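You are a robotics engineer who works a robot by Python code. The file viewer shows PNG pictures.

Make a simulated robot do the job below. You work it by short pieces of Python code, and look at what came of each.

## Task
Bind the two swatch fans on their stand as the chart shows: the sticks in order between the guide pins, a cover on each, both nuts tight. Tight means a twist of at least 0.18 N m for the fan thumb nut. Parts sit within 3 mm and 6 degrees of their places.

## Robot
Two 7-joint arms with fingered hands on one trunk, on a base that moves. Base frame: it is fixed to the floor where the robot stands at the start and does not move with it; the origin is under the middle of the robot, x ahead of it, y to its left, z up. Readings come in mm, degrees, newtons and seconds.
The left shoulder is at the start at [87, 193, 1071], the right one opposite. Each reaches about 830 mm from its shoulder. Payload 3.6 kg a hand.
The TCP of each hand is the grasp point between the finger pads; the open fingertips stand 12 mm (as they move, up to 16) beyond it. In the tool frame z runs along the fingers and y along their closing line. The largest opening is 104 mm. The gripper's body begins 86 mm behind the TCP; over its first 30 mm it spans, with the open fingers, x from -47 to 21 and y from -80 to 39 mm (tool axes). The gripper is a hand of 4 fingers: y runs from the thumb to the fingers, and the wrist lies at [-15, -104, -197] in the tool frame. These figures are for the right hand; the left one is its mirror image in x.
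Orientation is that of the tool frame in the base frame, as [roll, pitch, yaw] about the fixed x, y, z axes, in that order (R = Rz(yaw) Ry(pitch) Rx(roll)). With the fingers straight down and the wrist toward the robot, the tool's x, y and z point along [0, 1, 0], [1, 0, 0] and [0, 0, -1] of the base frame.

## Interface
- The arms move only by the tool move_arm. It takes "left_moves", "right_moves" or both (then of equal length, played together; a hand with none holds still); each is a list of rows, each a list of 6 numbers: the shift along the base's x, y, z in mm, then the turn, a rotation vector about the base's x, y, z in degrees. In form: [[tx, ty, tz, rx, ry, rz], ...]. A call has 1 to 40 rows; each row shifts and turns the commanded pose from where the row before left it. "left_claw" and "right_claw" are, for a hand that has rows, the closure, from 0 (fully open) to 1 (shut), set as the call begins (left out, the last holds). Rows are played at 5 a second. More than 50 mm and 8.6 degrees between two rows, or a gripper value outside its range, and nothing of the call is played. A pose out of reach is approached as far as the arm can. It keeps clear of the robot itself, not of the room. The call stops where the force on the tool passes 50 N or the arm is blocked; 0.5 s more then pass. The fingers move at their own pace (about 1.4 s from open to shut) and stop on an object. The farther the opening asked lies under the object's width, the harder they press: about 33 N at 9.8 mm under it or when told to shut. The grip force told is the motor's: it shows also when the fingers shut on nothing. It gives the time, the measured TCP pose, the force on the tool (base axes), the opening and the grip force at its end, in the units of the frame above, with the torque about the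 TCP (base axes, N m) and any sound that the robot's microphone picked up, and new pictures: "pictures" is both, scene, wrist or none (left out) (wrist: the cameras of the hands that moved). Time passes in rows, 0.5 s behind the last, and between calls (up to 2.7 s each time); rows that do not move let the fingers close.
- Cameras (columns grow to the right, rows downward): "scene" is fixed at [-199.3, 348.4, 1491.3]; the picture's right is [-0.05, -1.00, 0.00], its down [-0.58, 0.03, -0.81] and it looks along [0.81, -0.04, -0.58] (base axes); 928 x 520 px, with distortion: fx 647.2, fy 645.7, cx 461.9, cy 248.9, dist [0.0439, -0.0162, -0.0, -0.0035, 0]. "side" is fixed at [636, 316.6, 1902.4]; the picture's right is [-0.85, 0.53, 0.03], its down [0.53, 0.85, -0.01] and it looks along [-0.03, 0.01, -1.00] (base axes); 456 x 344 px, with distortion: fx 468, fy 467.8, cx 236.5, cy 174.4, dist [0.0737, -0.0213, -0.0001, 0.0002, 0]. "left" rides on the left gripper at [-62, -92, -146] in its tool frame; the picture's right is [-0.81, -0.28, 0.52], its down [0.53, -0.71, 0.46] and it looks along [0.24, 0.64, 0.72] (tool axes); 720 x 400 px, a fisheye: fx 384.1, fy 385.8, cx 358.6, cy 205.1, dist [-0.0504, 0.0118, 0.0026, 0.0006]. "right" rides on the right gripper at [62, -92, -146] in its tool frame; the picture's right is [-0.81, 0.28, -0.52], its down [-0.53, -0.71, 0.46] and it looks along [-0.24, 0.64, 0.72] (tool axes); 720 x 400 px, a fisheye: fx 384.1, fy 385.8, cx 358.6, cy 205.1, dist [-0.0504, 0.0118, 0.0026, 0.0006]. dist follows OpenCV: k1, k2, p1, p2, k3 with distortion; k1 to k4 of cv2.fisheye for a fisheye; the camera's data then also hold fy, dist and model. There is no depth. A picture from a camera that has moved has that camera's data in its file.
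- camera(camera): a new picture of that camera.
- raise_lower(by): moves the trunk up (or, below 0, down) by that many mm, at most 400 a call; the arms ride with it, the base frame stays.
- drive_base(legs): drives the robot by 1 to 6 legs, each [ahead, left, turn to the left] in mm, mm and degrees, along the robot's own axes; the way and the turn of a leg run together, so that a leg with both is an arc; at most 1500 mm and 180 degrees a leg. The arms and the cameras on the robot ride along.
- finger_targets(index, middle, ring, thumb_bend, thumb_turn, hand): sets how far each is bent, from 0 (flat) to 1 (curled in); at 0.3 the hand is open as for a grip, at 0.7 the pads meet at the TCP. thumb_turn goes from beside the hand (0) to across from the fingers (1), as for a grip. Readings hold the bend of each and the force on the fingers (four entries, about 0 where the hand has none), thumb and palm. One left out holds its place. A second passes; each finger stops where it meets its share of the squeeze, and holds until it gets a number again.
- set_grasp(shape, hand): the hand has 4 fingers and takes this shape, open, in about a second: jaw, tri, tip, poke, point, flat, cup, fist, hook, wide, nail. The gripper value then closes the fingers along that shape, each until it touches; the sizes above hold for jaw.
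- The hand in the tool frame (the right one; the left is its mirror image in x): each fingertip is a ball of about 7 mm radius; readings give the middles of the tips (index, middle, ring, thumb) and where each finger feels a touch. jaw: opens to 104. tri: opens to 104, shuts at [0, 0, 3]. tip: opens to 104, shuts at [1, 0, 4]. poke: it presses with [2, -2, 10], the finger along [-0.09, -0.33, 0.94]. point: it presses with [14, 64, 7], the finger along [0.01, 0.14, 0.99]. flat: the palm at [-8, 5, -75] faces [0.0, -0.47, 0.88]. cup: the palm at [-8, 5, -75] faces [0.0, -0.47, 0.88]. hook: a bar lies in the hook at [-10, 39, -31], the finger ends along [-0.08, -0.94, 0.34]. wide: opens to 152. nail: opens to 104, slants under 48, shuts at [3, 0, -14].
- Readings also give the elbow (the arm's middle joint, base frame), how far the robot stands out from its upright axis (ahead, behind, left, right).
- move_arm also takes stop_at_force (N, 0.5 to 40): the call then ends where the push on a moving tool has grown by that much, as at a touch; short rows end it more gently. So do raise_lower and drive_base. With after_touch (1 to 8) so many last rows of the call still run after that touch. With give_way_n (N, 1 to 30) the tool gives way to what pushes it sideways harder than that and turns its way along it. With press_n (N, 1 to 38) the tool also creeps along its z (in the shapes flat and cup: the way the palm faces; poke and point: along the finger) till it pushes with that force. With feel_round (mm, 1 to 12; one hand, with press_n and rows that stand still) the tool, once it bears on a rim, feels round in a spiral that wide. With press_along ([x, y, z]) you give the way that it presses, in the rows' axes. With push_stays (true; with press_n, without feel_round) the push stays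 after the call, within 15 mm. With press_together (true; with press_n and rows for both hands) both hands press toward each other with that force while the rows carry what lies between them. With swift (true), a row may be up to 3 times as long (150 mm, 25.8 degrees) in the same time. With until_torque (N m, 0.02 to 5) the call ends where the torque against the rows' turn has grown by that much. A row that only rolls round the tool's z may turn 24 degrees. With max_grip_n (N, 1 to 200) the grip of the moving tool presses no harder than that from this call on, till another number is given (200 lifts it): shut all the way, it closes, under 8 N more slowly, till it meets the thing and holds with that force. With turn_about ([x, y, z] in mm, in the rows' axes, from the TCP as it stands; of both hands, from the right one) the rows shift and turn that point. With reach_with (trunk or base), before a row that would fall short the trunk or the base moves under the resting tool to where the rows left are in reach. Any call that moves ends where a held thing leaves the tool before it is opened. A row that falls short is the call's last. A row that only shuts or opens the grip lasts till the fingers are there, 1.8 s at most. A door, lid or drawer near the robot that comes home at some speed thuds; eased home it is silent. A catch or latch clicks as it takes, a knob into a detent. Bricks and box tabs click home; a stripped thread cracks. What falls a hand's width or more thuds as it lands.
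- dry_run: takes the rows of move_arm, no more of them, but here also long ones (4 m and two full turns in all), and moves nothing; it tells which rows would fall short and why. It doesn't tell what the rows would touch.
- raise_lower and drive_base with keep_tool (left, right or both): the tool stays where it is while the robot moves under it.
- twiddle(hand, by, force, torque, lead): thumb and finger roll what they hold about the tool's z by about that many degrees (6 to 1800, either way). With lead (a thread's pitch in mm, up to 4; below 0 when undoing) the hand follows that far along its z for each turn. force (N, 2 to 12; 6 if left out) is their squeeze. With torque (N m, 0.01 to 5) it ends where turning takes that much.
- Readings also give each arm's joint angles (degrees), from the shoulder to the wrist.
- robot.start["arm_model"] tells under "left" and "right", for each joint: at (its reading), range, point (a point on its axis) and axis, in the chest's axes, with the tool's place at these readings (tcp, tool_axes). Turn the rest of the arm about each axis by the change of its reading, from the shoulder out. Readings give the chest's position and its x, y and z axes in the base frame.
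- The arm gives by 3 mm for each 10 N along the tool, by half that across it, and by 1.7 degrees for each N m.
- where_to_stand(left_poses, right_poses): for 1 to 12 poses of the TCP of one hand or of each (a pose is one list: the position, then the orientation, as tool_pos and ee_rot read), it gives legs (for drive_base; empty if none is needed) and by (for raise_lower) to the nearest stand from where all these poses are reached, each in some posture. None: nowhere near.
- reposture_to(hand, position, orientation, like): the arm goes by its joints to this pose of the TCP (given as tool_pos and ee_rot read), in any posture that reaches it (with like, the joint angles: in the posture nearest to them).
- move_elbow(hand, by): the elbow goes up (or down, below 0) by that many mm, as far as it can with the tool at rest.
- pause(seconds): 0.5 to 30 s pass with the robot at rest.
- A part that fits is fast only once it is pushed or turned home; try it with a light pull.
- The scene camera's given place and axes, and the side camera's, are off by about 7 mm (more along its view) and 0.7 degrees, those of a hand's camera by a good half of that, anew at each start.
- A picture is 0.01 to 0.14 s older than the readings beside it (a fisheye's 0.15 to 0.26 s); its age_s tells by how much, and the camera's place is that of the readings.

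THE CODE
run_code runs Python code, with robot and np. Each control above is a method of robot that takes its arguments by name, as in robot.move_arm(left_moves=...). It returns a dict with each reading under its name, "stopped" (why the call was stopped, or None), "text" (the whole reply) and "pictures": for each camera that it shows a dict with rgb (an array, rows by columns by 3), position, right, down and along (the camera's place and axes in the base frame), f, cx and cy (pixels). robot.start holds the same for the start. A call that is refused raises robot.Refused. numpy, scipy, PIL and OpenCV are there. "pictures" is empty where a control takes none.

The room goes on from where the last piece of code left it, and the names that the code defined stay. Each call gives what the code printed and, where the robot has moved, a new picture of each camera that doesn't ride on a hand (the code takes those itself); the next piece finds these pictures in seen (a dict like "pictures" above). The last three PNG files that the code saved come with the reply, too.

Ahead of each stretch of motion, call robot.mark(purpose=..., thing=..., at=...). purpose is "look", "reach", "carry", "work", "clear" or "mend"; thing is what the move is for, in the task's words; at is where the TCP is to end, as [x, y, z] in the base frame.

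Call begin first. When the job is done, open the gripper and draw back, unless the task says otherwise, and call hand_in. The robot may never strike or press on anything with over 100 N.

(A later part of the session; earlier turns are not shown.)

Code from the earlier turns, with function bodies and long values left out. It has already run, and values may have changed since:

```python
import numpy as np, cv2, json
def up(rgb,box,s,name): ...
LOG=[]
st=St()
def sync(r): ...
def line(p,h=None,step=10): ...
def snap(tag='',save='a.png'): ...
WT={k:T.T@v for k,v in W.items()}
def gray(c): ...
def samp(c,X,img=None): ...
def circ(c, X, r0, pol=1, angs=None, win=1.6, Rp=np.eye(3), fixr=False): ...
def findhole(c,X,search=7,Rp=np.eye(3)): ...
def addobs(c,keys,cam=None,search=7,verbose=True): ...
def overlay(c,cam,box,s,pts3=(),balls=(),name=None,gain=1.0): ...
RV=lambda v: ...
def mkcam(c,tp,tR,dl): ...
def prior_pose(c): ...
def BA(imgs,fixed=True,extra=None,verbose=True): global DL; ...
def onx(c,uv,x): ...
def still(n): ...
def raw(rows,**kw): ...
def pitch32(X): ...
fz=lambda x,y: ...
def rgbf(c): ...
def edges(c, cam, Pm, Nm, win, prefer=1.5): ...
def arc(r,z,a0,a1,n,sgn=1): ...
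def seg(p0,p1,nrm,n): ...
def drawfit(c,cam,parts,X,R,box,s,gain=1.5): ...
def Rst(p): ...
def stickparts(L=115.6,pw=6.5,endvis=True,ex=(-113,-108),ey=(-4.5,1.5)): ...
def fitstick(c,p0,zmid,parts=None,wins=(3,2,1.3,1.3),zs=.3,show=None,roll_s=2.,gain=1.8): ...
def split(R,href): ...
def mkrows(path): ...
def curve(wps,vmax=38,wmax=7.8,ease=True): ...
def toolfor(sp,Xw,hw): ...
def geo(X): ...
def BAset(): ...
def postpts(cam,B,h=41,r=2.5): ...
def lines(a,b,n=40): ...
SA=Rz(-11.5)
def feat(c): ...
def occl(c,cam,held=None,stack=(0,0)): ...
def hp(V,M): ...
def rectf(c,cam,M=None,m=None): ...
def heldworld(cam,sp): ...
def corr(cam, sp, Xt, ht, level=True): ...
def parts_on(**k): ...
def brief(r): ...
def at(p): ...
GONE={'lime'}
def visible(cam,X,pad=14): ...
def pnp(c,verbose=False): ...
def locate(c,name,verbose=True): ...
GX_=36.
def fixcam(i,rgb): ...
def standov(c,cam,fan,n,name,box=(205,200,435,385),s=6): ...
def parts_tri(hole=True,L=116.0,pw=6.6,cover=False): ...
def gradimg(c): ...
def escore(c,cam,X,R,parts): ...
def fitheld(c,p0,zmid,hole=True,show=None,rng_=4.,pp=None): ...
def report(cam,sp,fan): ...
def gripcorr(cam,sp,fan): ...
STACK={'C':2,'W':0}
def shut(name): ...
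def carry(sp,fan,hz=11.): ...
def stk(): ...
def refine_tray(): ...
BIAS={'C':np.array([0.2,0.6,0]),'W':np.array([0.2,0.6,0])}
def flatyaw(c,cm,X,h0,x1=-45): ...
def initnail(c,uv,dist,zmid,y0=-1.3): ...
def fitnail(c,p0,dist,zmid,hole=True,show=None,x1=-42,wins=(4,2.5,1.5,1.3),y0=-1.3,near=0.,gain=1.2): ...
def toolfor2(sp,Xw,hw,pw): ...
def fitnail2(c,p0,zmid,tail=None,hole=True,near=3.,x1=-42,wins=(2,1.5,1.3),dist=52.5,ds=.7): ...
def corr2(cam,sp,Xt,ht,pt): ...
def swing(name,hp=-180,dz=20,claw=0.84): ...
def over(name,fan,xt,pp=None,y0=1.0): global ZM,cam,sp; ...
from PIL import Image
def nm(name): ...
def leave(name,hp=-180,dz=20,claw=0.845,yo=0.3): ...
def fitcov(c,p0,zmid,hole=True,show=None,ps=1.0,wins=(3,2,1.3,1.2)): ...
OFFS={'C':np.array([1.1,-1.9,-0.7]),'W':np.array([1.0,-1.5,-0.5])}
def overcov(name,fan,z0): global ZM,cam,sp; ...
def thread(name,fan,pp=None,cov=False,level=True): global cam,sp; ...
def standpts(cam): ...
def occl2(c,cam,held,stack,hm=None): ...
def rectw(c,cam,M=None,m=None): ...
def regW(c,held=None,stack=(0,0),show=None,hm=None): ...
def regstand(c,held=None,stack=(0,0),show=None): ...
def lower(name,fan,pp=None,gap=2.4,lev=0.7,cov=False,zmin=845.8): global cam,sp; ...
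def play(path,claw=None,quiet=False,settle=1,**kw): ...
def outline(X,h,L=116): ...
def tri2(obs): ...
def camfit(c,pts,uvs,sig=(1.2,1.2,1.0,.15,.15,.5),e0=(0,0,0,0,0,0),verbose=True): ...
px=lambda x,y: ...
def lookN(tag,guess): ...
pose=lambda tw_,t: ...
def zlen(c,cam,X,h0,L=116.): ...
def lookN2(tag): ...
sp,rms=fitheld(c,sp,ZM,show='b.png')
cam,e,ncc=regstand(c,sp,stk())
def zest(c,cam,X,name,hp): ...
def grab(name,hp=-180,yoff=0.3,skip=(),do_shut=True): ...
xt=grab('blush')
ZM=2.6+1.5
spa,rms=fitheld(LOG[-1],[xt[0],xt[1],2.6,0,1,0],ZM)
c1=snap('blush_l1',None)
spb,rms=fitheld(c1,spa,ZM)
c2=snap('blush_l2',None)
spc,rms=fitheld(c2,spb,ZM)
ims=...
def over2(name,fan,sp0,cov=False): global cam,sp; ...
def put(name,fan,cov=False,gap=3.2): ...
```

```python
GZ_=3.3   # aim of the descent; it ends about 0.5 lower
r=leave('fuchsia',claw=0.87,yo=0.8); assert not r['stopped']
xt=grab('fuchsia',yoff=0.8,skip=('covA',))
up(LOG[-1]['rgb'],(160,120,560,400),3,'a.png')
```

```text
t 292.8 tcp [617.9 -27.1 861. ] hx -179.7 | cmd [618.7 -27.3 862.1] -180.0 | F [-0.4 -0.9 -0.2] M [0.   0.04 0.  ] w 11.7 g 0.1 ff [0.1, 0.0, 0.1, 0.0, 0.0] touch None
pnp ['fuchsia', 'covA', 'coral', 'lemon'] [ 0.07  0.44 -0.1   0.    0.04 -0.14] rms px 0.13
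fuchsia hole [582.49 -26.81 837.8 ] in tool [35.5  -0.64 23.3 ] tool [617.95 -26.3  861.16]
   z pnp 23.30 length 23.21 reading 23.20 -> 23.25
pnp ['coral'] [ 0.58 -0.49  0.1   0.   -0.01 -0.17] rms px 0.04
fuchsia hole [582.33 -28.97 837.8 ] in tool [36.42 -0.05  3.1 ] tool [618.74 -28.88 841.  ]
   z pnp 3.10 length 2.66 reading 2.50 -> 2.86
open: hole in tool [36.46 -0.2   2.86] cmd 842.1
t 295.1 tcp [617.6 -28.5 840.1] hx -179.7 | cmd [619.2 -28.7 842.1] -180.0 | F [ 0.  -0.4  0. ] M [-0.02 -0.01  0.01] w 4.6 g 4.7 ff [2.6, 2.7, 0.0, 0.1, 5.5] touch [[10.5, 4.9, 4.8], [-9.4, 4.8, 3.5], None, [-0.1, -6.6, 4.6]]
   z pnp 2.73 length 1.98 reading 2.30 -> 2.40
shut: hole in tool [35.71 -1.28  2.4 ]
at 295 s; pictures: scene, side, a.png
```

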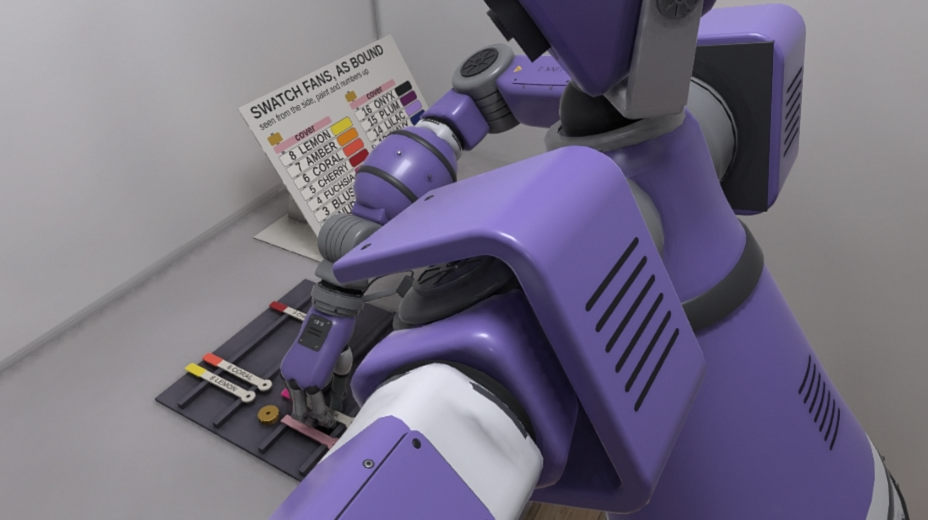

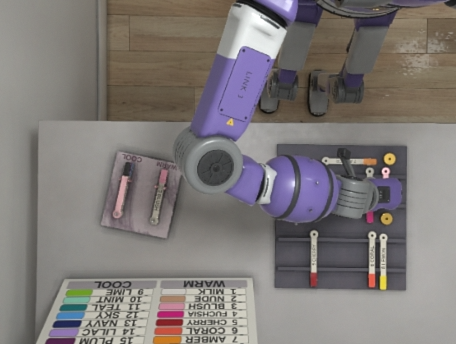

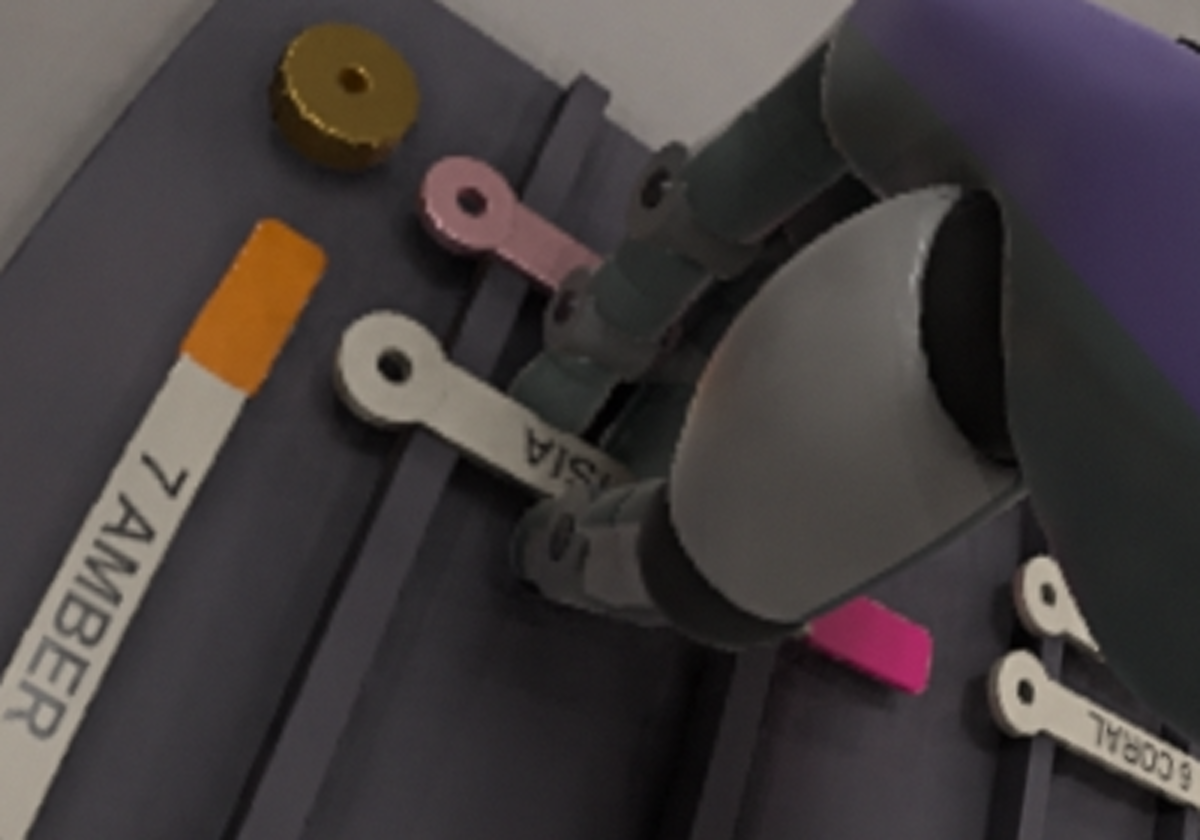

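```python
c=LOG[-1]; Xc=findhole(c['cam'],WT['covA'],6)[0]; print('covA',Xc); WT['covA']=Xc; GONE.discard('covA')
def lower(name,fan,pp=None,gap=3.0,lev=0.35,cov=False,zmin=846.3):
    global sp,cam
    X,hw,pw=heldworld(cam,sp); Rw=cam['tR']@Rst(sp); gm=(WT['g'+fan+'1t']+WT['g'+fan+'2t'])/2
    ey=(SA.T@(X-76*Rw[:,0]-gm)-BIAS[fan])[1]; ex=(SA.T@(X-WT['post'+fan+'t'])-BIAS[fan])[0]
    d=SA@np.array([-ex*.85,-ey*sp[0]/76,0]); assert abs(ey)<4
    zb=(cam['tp']+cam['tR']@[0,0,ZM+1.5])[2]; drop=min(zb-(830.2+3*STACK[fan]+gap),cam['tp'][2]-zmin)
    h,t0=split(st.R,st.h); t=t0; p=st.p+d
    if abs(pw)>2 and not cov:
        ax=np.array([-np.sin(np.radians(hw)),np.cos(np.radians(hw)),0]); h,t=split(RV(ax*pw*lev)@st.R,st.h)
    zs=[1.2]+list(np.linspace(0,drop,int(np.ceil(drop/4.9))+1)[1:])+[drop]; fs=np.minimum(1,np.arange(1,len(zs)+1)/3)
    r=play([(p-[0,0,z],h,t0+(t-t0)*f) for z,f in zip(zs,fs)],stop_at_force=3)
    c=snap(name+'_low',None); sp,rms=fitcov(c,sp,ZM,False,ps=3) if cov else fitheld(c,sp,ZM,False,pp=pp); STACK[fan]+=1
    cam,e,ncc=regstand(c,sp,stk()); print('reg',e,round(ncc,2)); report(cam,sp,fan); X,hw,pw=heldworld(cam,sp)
    zb=(cam['tp']+cam['tR']@[0,0,ZM+1.5])[2]; left=zb-(830.2+3*(STACK[fan]-1)); print('drop %.1f, left over the stack %.1f, hole top z %.1f'%(drop,left,X[2]))
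    standov(c,cam,fan,0,'b.png',box=(235,185,485,385),s=5)
    Rw=cam['tR']@Rst(sp); ey=(SA.T@(X-76*Rw[:,0]-gm)-BIAS[fan])[1]
    assert left<5.5 and abs(pw)<4.5 and abs(ey)<2.5 and X[2]<859,'not down'
ZM=2.65+1.5; spa,rms=fitheld(c,[xt[0],xt[1],2.65,0,-1,0],ZM); print('rails',spa,round(rms,2)); spa[3]=0
over2('fuchsia','W',spa); put('fuchsia','W',gap=2.6)
```

```text
covA [581.83   6.09 837.8 ]
rails [35.64 -1.22  2.52  0.24 -0.92  0.9 ] 0.47
t 300.4 tcp [ 664.5 -511.2  881.5] hx -11.2 | cmd [ 664.7 -509.3  881.6] -11.8 | F [0.6 0.2 0. ] M [0.01 0.01 0.03] w 4.9 g 4.8 ff [3.0, 2.7, 0.1, 0.0, 5.9] touch [[9.0, 4.3, 3.3], [-7.6, 4.2, 3.8], None, [0.0, -7.3, 3.9]]
held [35.77 -2.09  1.81  1.29 -1.7   1.33] 0.29
reg [ 0.31  0.02  2.25 -0.62] 0.94
hole-tip (stand axes) [-0.38  0.52 11.06] heading -10.22 pitch 1.22 at pins [-0.34 -1.15 17.7 ]
step [  0.51   0.25 -12.86] -1.38
t 301.7 tcp [ 663.7 -509.4  868.9] hx -12.6 | cmd [ 665.2 -509.2  868.7] -13.2 | F [-0.5 -0.3 -0.2] M [0.03 0.02 0.02] w 4.5 g 5.1 ff [3.3, 2.8, 0.0, 0.0, 6.2] touch [[9.0, 4.6, 3.6], [-8.6, 5.3, 4.1], None, [0.2, -7.1, 2.8]]
change in hand [ 0.34  0.14 -0.77  1.06 -0.82  4.26] 0.3
reg [ 1.53 -1.2   1.74 -0.75] 0.93
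hole-tip (stand axes) [ 0.45  0.48 -1.29] heading -11.06 pitch 2.48 at pins [ 0.53 -0.07  3.67]
t 303.5 tcp [ 665.2 -509.3  847.7] hx -12.6 | cmd [ 664.9 -509.   845.5] -13.2 | F [-0.8  0.2  3.1] M [-0.01  0.02  0.  ] w 4.7 g 4.8 ff [3.4, 2.9, 0.1, 0.0, 6.1] touch [[9.3, 5.2, 5.0], [-8.7, 6.0, 3.7], None, [0.1, -5.7, 3.8]]
reg [ 1.03 -0.55 -0.27 -0.82] 0.89
hole-tip (stand axes) [  0.26  -1.   -26.47] heading -12.12 pitch 0.40 at pins [  0.28  -0.14 -18.74]
drop 23.2, left over the stack 2.0, hole top z 844.4
at 304 s; pictures: scene, side, a.png, b.png
```

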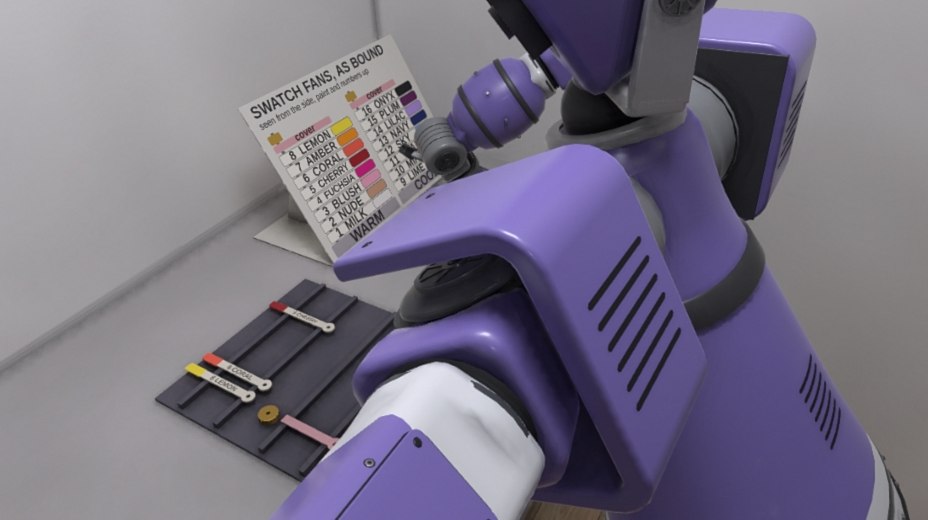

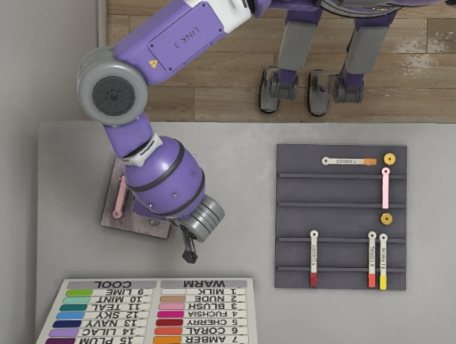

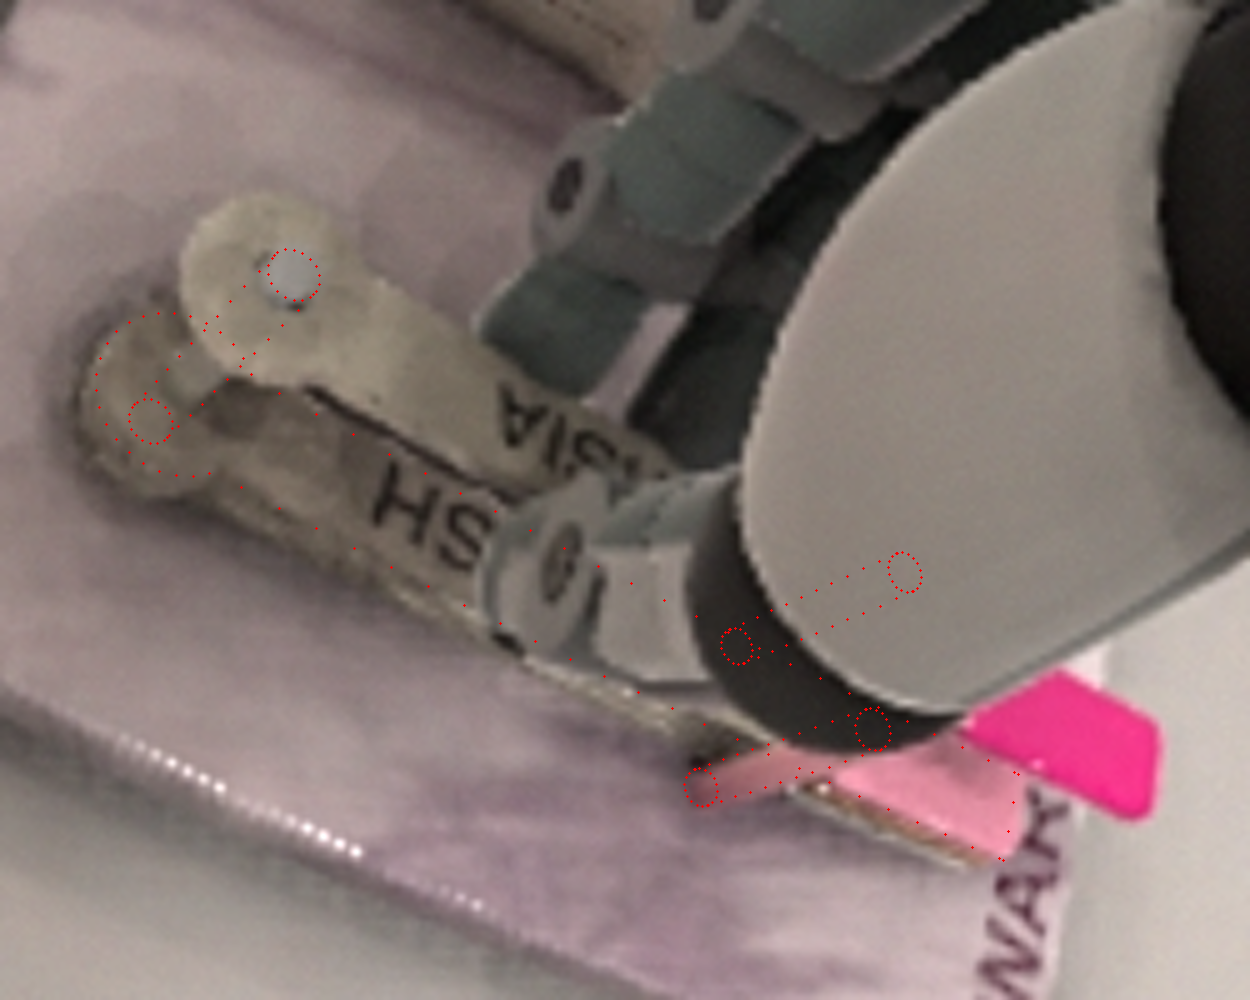

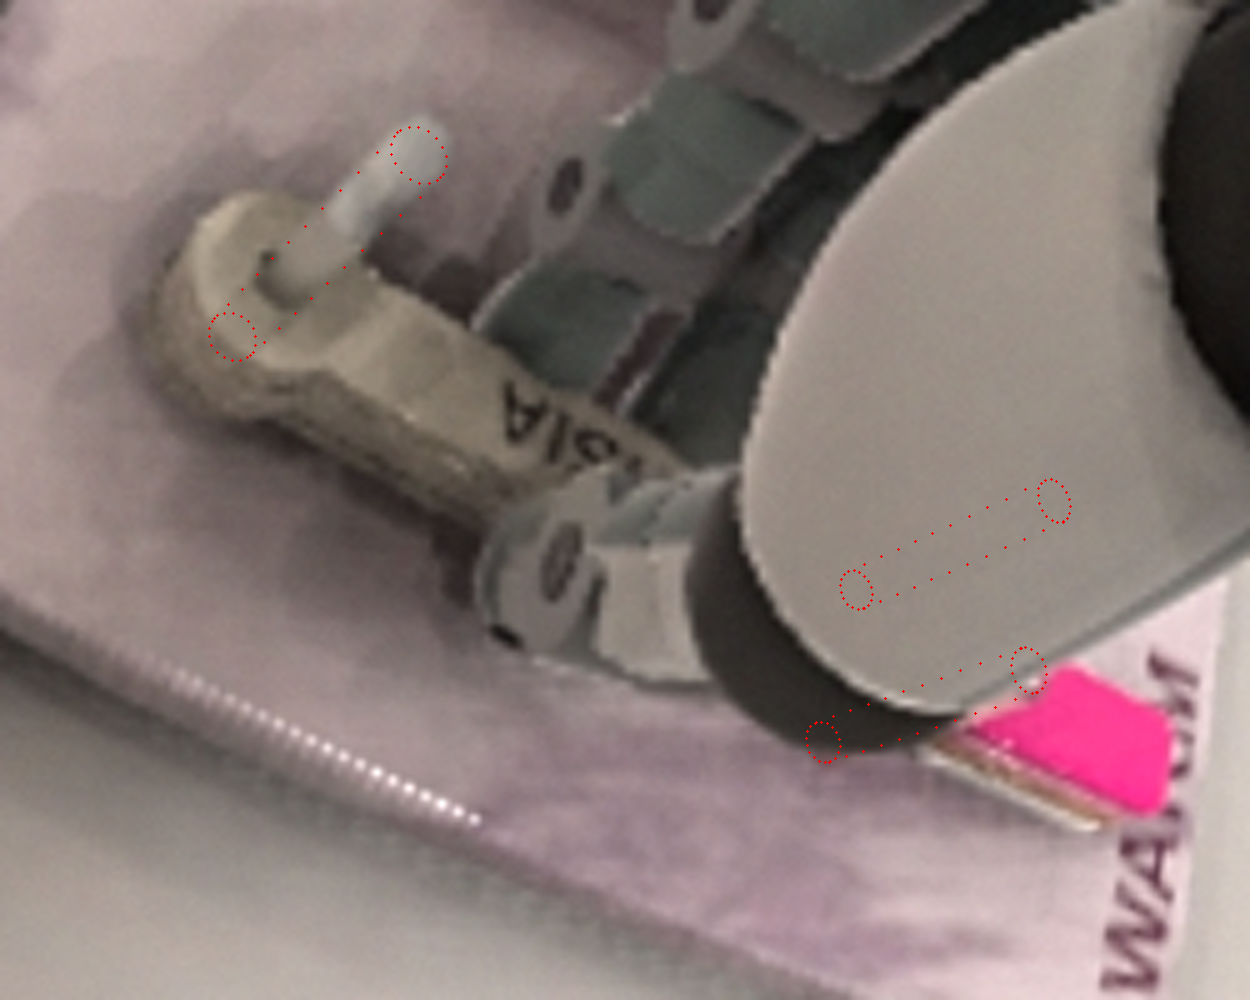

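```python
def cycle(name,claw=0.845,yoff=0.3,skip=(),hp=-180):
    global ZM,xt
    r=leave(name,claw=claw,yo=yoff,hp=hp); assert not r['stopped']
    xt=grab(name,yoff=yoff,skip=skip,hp=hp)
    z=.7*xt[2]+.3*2.9; ZM=z+1.5; spa,rms=fitheld(LOG[-1],[xt[0],xt[1],z,0,0,0],ZM); print('rails',spa,round(rms,2)); spa[3]=0
    over2(name,'W',spa); put(name,'W',gap=2.8)
cycle('cherry')
```

```text
t 310.2 tcp [ 762.3 -157.9  861.6] hx -179.4 | cmd [ 763.9 -155.4  862.1] -180.0 | F [-0.8 -0.  -0.1] M [ 0.04 -0.04 -0.03] w 16.1 g 0.0 ff [0.1, 0.0, 0.1, 0.0, 0.1] touch None
pnp ['cherry', 'coral', 'amber'] [-0.03 -0.17 -0.03  0.01  0.09 -0.14] rms px 0.26
cherry hole [ 727.55 -155.17  837.8 ] in tool [34.36  2.56 23.89] tool [ 762.01 -157.58  861.56]
   z pnp 23.89 length 24.68 reading 23.80 -> 24.15
pnp ['coral', 'lemon', 'amber'] [-0.31  0.11 -0.54 -0.05 -0.02 -0.1 ] rms px 0.08
cherry hole [ 727.01 -155.04  837.8 ] in tool [37.8  -1.48  3.4 ] tool [ 764.79 -153.27  841.19]
   z pnp 3.40 length 3.74 reading 4.10 -> 3.63
open: hole in tool [37.76 -1.35  3.63] cmd 841.3
t 312.8 tcp [ 764.9 -153.4  842.1] hx -179.4 | cmd [ 765.5 -152.9  841.3] -180.0 | F [-0.1 -0.1  0.5] M [ 0.    0.01 -0.03] w 8.2 g 4.8 ff [2.6, 2.3, 0.0, 0.1, 4.9] touch [[8.6, 6.4, 3.6], [-7.9, 5.5, 4.6], None, [0.3, -5.9, 3.3]]
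   z pnp 2.84 length 3.02 reading 4.30 -> 3.12
shut: hole in tool [37.61  1.27  3.12]
rails [37.5   1.85  2.9   0.54  1.05  9.08] 0.58
t 318.4 tcp [ 662.  -509.8  881.7] hx -9.4 | cmd [ 663.2 -507.2  882. ] -9.8 | F [ 0.7 -1.2  0.4] M [-0.04 -0.04  0.  ] w 7.5 g 4.9 ff [2.3, 2.7, 0.0, 0.0, 5.1] touch [[9.5, 6.4, 4.4], [-9.0, 4.8, 4.0], None, [0.5, -5.8, 3.2]]
held [37.97  0.87  2.97  0.13  1.14  2.64] 0.27
reg [ 1.64  1.21  1.52 -0.59] 0.93
hole-tip (stand axes) [-0.04  1.25  9.38] heading -11.15 pitch -0.07 at pins [-0.03  0.81 17.73]
step [ -0.05  -0.96 -11.18] -0.45
t 319.7 tcp [ 662.2 -508.8  872.3] hx -9.8 | cmd [ 663.1 -508.2  870.8] -10.3 | F [ 0.4  0.  -0.1] M [-0.01  0.02  0.  ] w 7.5 g 5.3 ff [2.5, 2.6, 0.0, 0.0, 5.2] touch [[8.5, 5.4, 4.4], [-9.3, 5.6, 4.4], None, [0.1, -6.4, 3.1]]
change in hand [ 0.03 -0.09 -0.38  0.64 -0.17  1.79] 0.29
reg [ 0.69 -0.61  0.69 -0.68] 0.93
hole-tip (stand axes) [-0.51  0.26 -1.1 ] heading -11.53 pitch 0.62 at pins [-0.5   0.34  6.33]
t 321.5 tcp [ 662.2 -507.9  850. ] hx -9.9 | cmd [ 663.6 -508.4  849.4] -10.3 | F [-0.9 -0.6  2.1] M [-0.03  0.03 -0.01] w 6.6 g 5.0 ff [2.7, 2.4, 0.0, 0.0, 4.9] touch [[9.2, 6.1, 4.4], [-9.9, 5.9, 5.1], None, [-0.6, -5.5, 2.7]]
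reg [ 1.83 -0.82  0.31 -0.71] 0.88
hole-tip (stand axes) [  0.83   1.32 -23.49] heading -12.13 pitch 0.25 at pins [  0.84   2.19 -15.57]
drop 21.4, left over the stack 2.0, hole top z 847.4
at 322 s; pictures: scene, side, a.png, b.png
```

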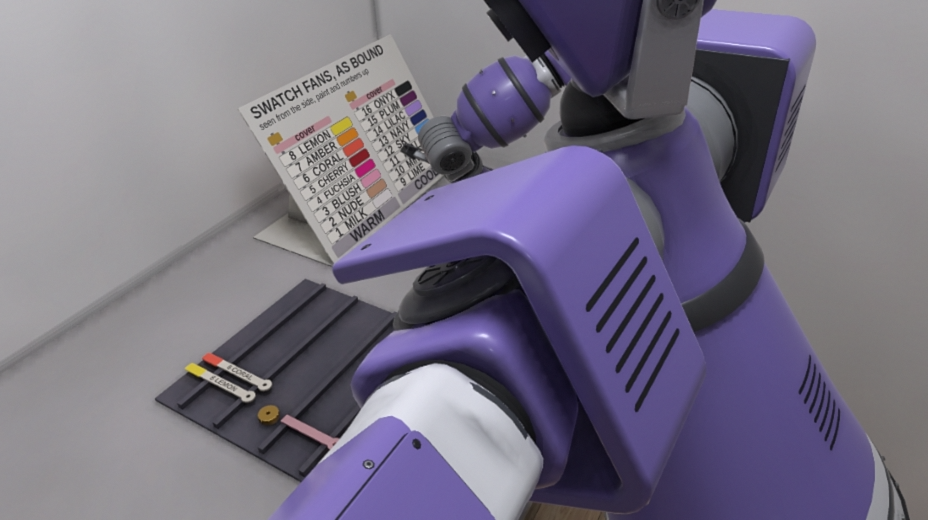

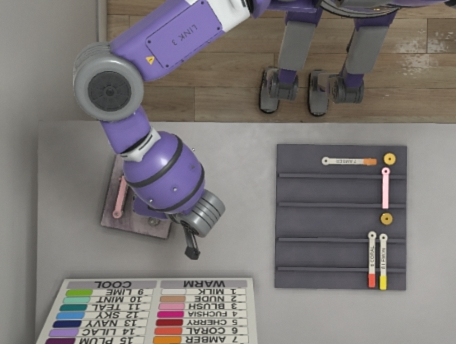

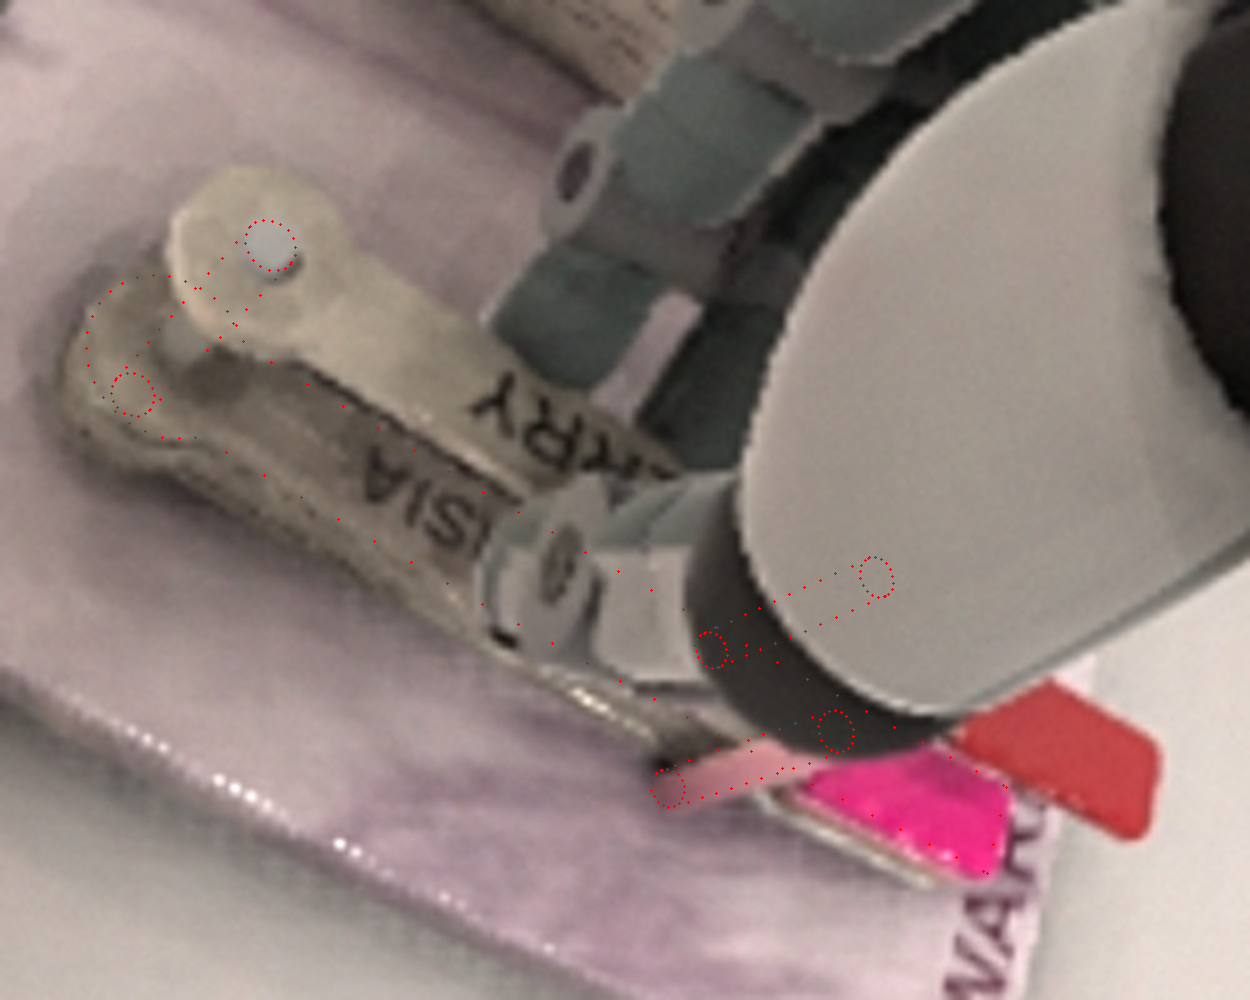

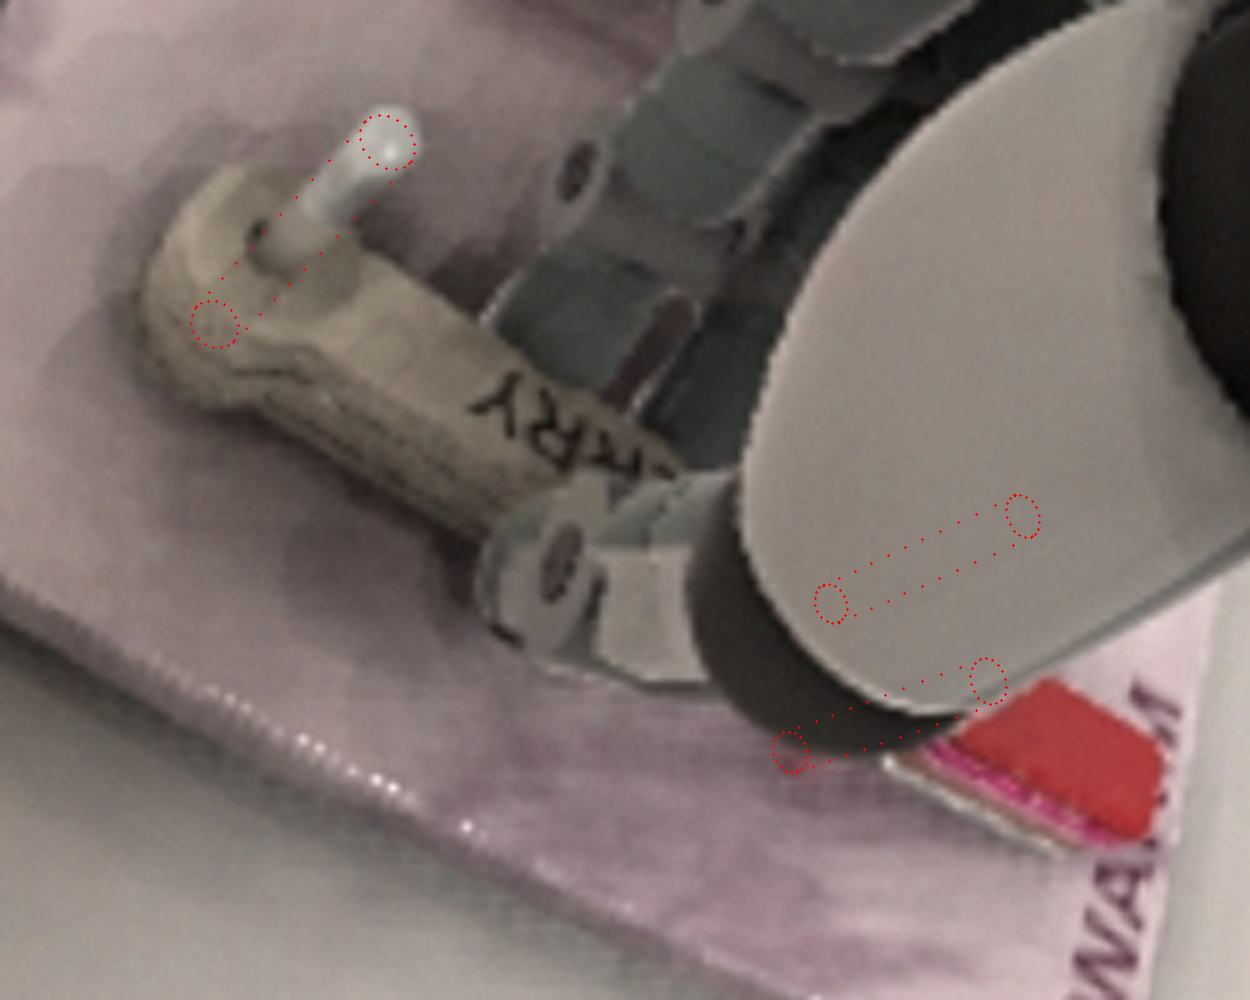

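```python
POFF=np.array([-0.6,-0.6,-0.7])
def grab(name,hp=-180,yoff=0.3,skip=()):
    c=snap(name+'_pre',None); cam,X,xt=locate(c,name); WT[name]=X; xt=zest(c,cam,X,name,hp)
    d=cam['tR']@(xt-[GX_,yoff+.1,GZ_]); d[:2]*=.65; p=st.p+d; dz=st.p[2]-p[2]; assert np.linalg.norm((p-st.p)[:2])<7 and 10<dz<30,(p-st.p)
    play([(p+[0,0,dz*f],hp) for f in(.62,.27,.06,0)],quiet=True); GONE.add(name); GONE.update(skip)
    c=snap(name+'_down',None); cam,X,xt=locate(c,name); xt=zest(c,cam,X,name,hp); print('open: hole in tool',xt,'cmd',st.p[2].round(1))
    if not 2.3<xt[2]<3.7:
        dz=3.1-xt[2]; assert abs(dz)<3; play([(st.p+[0,0,dz],hp)],quiet=True); print('trimmed by',round(dz,1)); xt[2]=3.1
    assert abs(xt[1]-yoff)<2.3,'off'
    z0=xt[2]
    r=raw(still(3),right_claw=1.0,max_grip_n=5); brief(r)
    c=snap(name+'_shut',None); cam,X,xt=locate(c,name,False); xt=zest(c,cam,X,name,hp); print('shut: hole in tool',xt)
    assert min(r['right_finger forces'][i] for i in(0,1,4))>1,'no grip'
    assert 1.9<(xt[2]+z0)/2<3.75,'height'
    return xt
r=leave('coral',claw=0.86,yo=0.5); assert not r['stopped']
xt=grab('coral',yoff=0.5,skip=('lemon',))
up(LOG[-1]['rgb'],(160,120,560,400),3,'a.png')
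```

```text
t 328.0 tcp [762.8 -24.  861.5] hx -179.7 | cmd [764.3 -23.7 861.8] -180.0 | F [ 0.6 -0.8  0.3] M [-0.02 -0.01 -0.01] w 12.9 g 0.0 ff [0.0, 0.0, 0.0, 0.0, 0.0] touch None
pnp ['covA', 'coral', 'lemon'] [-0.16 -0.9   0.06 -0.    0.07 -0.23] rms px 0.14
coral hole [727.56 -23.82 837.8 ] in tool [35.19  0.82 23.59] tool [762.76 -24.65 861.38]
   z pnp 23.59 length 23.56 reading 23.70 -> 23.60
pnp ['covA'] [-0.8  -0.16  0.14  0.    0.02  0.15] rms px 0.04
coral hole [727.38 -22.99 837.8 ] in tool [36.13  0.76  3.64] tool [763.51 -23.43 841.45]
   z pnp 3.64 length 4.45 reading 3.80 -> 3.95
open: hole in tool [36.08  0.95  3.95] cmd 841.5
trimmed by -0.8
t 331.0 tcp [763.7 -23.1 841.3] hx -179.6 | cmd [764.8 -23.6 840.7] -180.0 | F [-0.1 -0.8  0. ] M [-0.02  0.01 -0.02] w 5.7 g 5.4 ff [2.9, 2.7, 0.1, 0.0, 5.7] touch [[8.9, 5.1, 3.6], [-8.2, 6.3, 4.1], None, [-0.6, -5.8, 2.3]]
   z pnp 3.14 length 3.27 reading 3.50 -> 3.24
shut: hole in tool [36.35 -0.71  3.24]
at 331 s; pictures: scene, side, a.png
```

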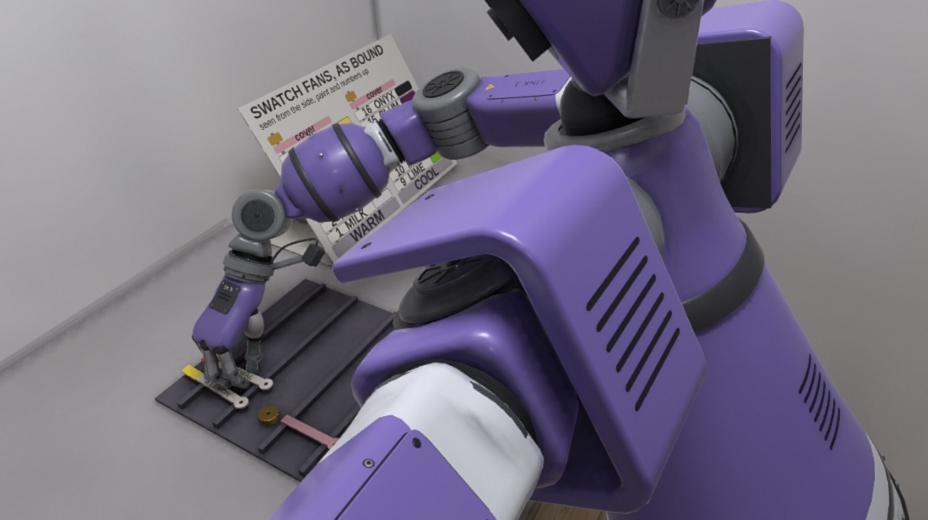

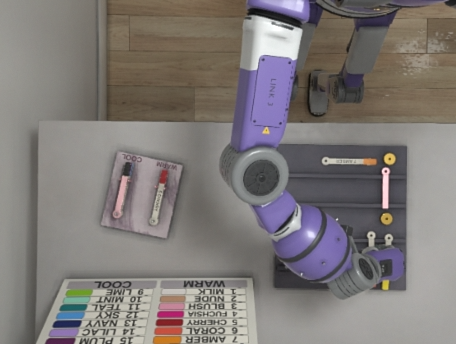

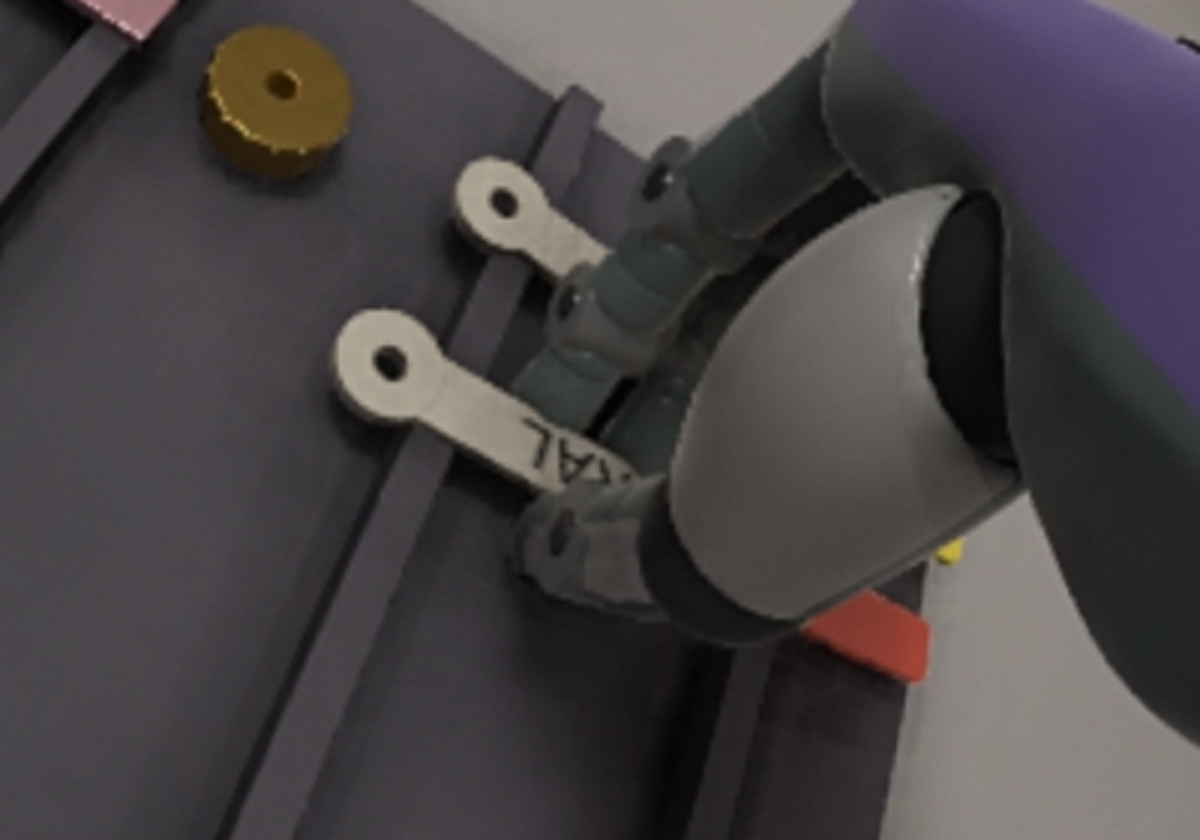

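```python
c=LOG[-1]; Xl=findhole(c['cam'],WT['lemon']+[0,9,0],7)[0]; HL=flatyaw(c,c['cam'],Xl,-183,-24); print('lemon',Xl,HL); WT['lemon']=Xl; GONE.discard('lemon')
z=3.15; ZM=z+1.5; spa,rms=fitheld(c,[xt[0],xt[1],z,0,-1,0],ZM); print('rails',spa,round(rms,2)); spa[3]=0
over2('coral','W',spa); put('coral','W',gap=2.8)
```

```text
lemon [732.91  15.02 837.8 ] -184.00000000000028
rails [36.15 -0.35  3.06  0.33 -1.67  3.64] 0.62
t 336.5 tcp [ 664.3 -510.1  881.3] hx -12.1 | cmd [ 664.5 -507.9  882.1] -12.6 | F [-0.2 -0.  -0.4] M [ 0.01 -0.02  0.01] w 6.7 g 4.8 ff [3.1, 2.7, 0.1, 0.0, 6.0] touch [[9.3, 5.6, 3.9], [-7.7, 5.6, 4.3], None, [0.9, -5.2, 2.8]]
held [36.87  0.    3.07  0.06 -0.58  2.77] 0.23
reg [ 0.75  0.04  0.65 -0.61] 0.93
hole-tip (stand axes) [ 0.77 -0.66  7.81] heading -12.18 pitch -0.33 at pins [ 0.79  0.27 16.5 ]
step [-0.61  0.42 -9.61] 0.58
t 337.8 tcp [ 662.8 -508.4  872.1] hx -11.5 | cmd [ 663.8 -507.6  872.5] -12.0 | F [ 0.9 -0.4 -0.1] M [ 0.01  0.02 -0.01] w 5.1 g 4.4 ff [3.1, 2.5, 0.0, 0.0, 5.7] touch [[8.8, 5.8, 4.4], [-9.9, 5.8, 3.7], None, [-0.4, -5.8, 4.0]]
change in hand [ 0.1   0.05 -2.28  3.57 -0.06  0.41] 0.28
reg [ 0.94 -0.85  2.15 -0.72] 0.93
hole-tip (stand axes) [-0.43 -0.17  2.43] heading -11.83 pitch 3.39 at pins [-0.29  0.3   6.18]
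Traceback (most recent call last):
  File "code140", line 3, in <module>
    over2('coral','W',spa); put('coral','W',gap=2.8)
                            ~~~^^^^^^^^^^^^^^^^^^^^^
  File "code134", line 13, in put
    assert dd[2]<0.6 and abs(dsp[3])<2.5 and np.hypot(dd[0],dd[1])<1.6,'not threaded'
           ^^^^^^^^^^^^^^^^^^^^^^^^^^^^^^^^^^^^^^^^^^^^^^^^^^^^^^^^^^^
AssertionError: not threaded
at 338 s; pictures: scene, side, b.png, a.png
```

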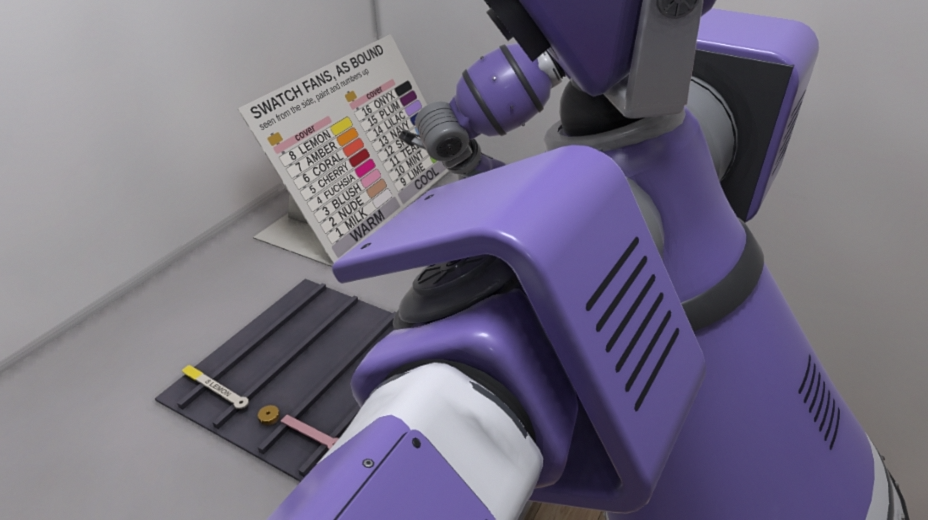

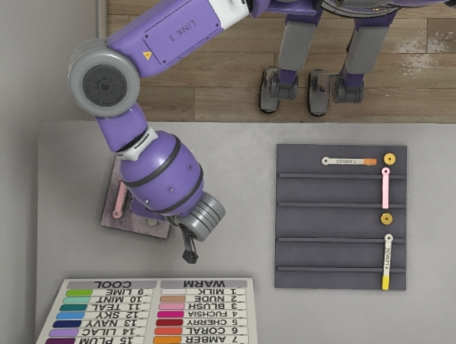

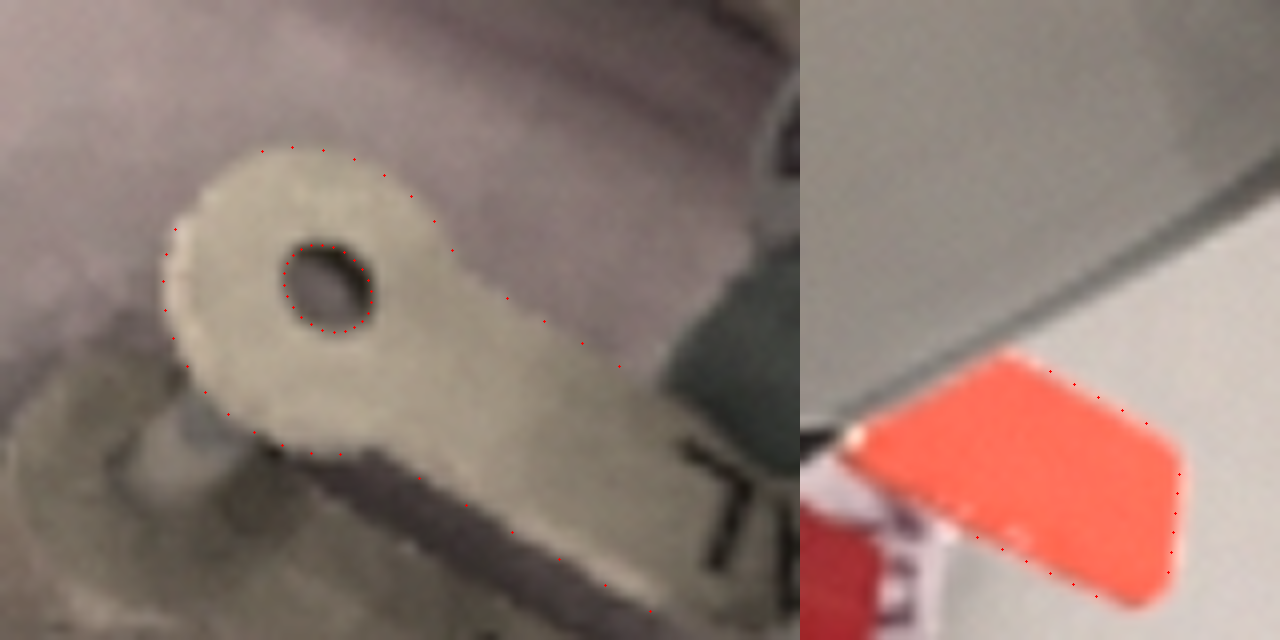

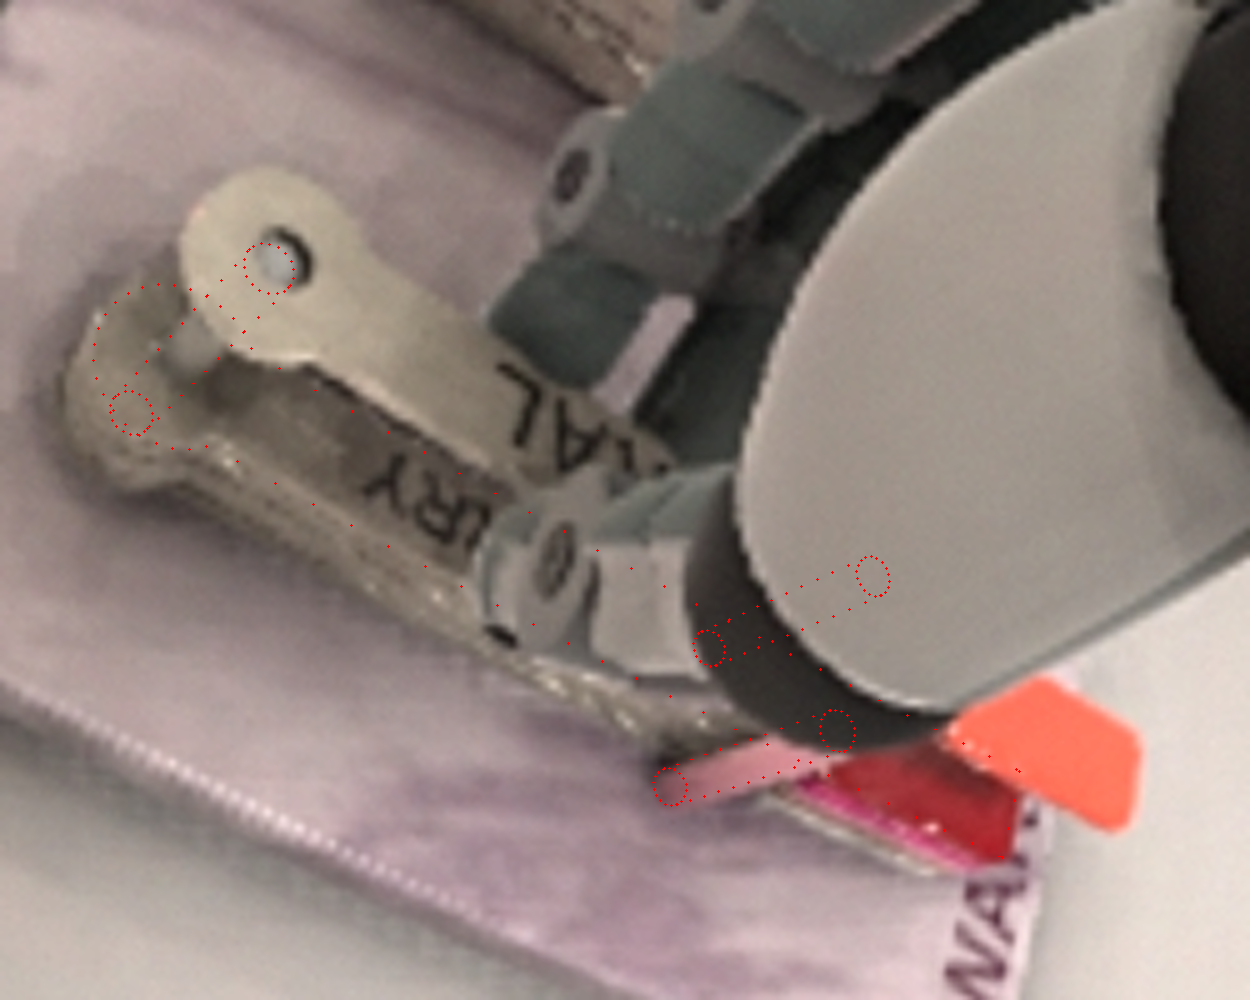

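```python
BIAS['W']=np.array([0.4,0.2,0]); h,t=split(st.R,st.h); p=st.p+SA@np.array([1.0,0.1,0])
play([(p,h,t),(p-[0,0,1.2],h,t),(p-[0,0,2.8],h,t)])
c=snap('coral_in2',None); sp0=sp; sp,rms=fitheld(c,sp,ZM,False); print('change in hand',sp-sp0,round(rms,2))
cam,e,ncc=regstand(c,sp,stk()); print('reg',e,round(ncc,2)); report(cam,sp,'W'); standov(c,cam,'W',5,'a.png',box=(235,185,485,385),s=5)
X,hw,pw=heldworld(cam,sp); dd=SA.T@(X-WT['postWt'])
if dd[2]<0: lower('coral','W',gap=2.8)
```

```text
t 338.8 tcp [ 663.9 -508.2  869.9] hx -11.5 | cmd [ 664.8 -507.7  869.7] -12.0 | F [-1.1  0.1 -0.2] M [0.   0.01 0.02] w 4.6 g 4.7 ff [3.2, 2.6, 0.0, 0.0, 5.7] touch [[9.3, 6.1, 3.9], [-8.2, 6.2, 4.4], None, [-0.7, -5.6, 4.8]]
change in hand [-0.57 -0.54  0.5  -0.74 -0.37 -0.16] 0.28
reg [ 1.17 -0.08  1.23 -0.75] 0.92
hole-tip (stand axes) [-0.32  1.6  -1.25] heading -11.42 pitch 2.66 at pins [-0.23  1.52  3.48]
t 340.4 tcp [ 665.1 -509.2  853.9] hx -11.6 | cmd [ 665.3 -508.4  852.8] -12.0 | F [-0.8 -0.   0.7] M [-0.03 -0.03  0.01] w 4.5 g 4.8 ff [2.6, 2.7, 0.0, 0.1, 5.8] touch [[9.5, 6.1, 3.8], [-8.7, 5.7, 4.0], None, [-0.1, -5.5, 3.7]]
reg [ 1.01 -0.99  0.81 -0.74] 0.9
hole-tip (stand axes) [  0.79  -0.05 -18.59] heading -11.26 pitch 1.33 at pins [  0.82  -0.33 -12.1 ]
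drop 16.9, left over the stack 3.3, hole top z 852.3
at 340 s; pictures: scene, side, a.png, b.png
```

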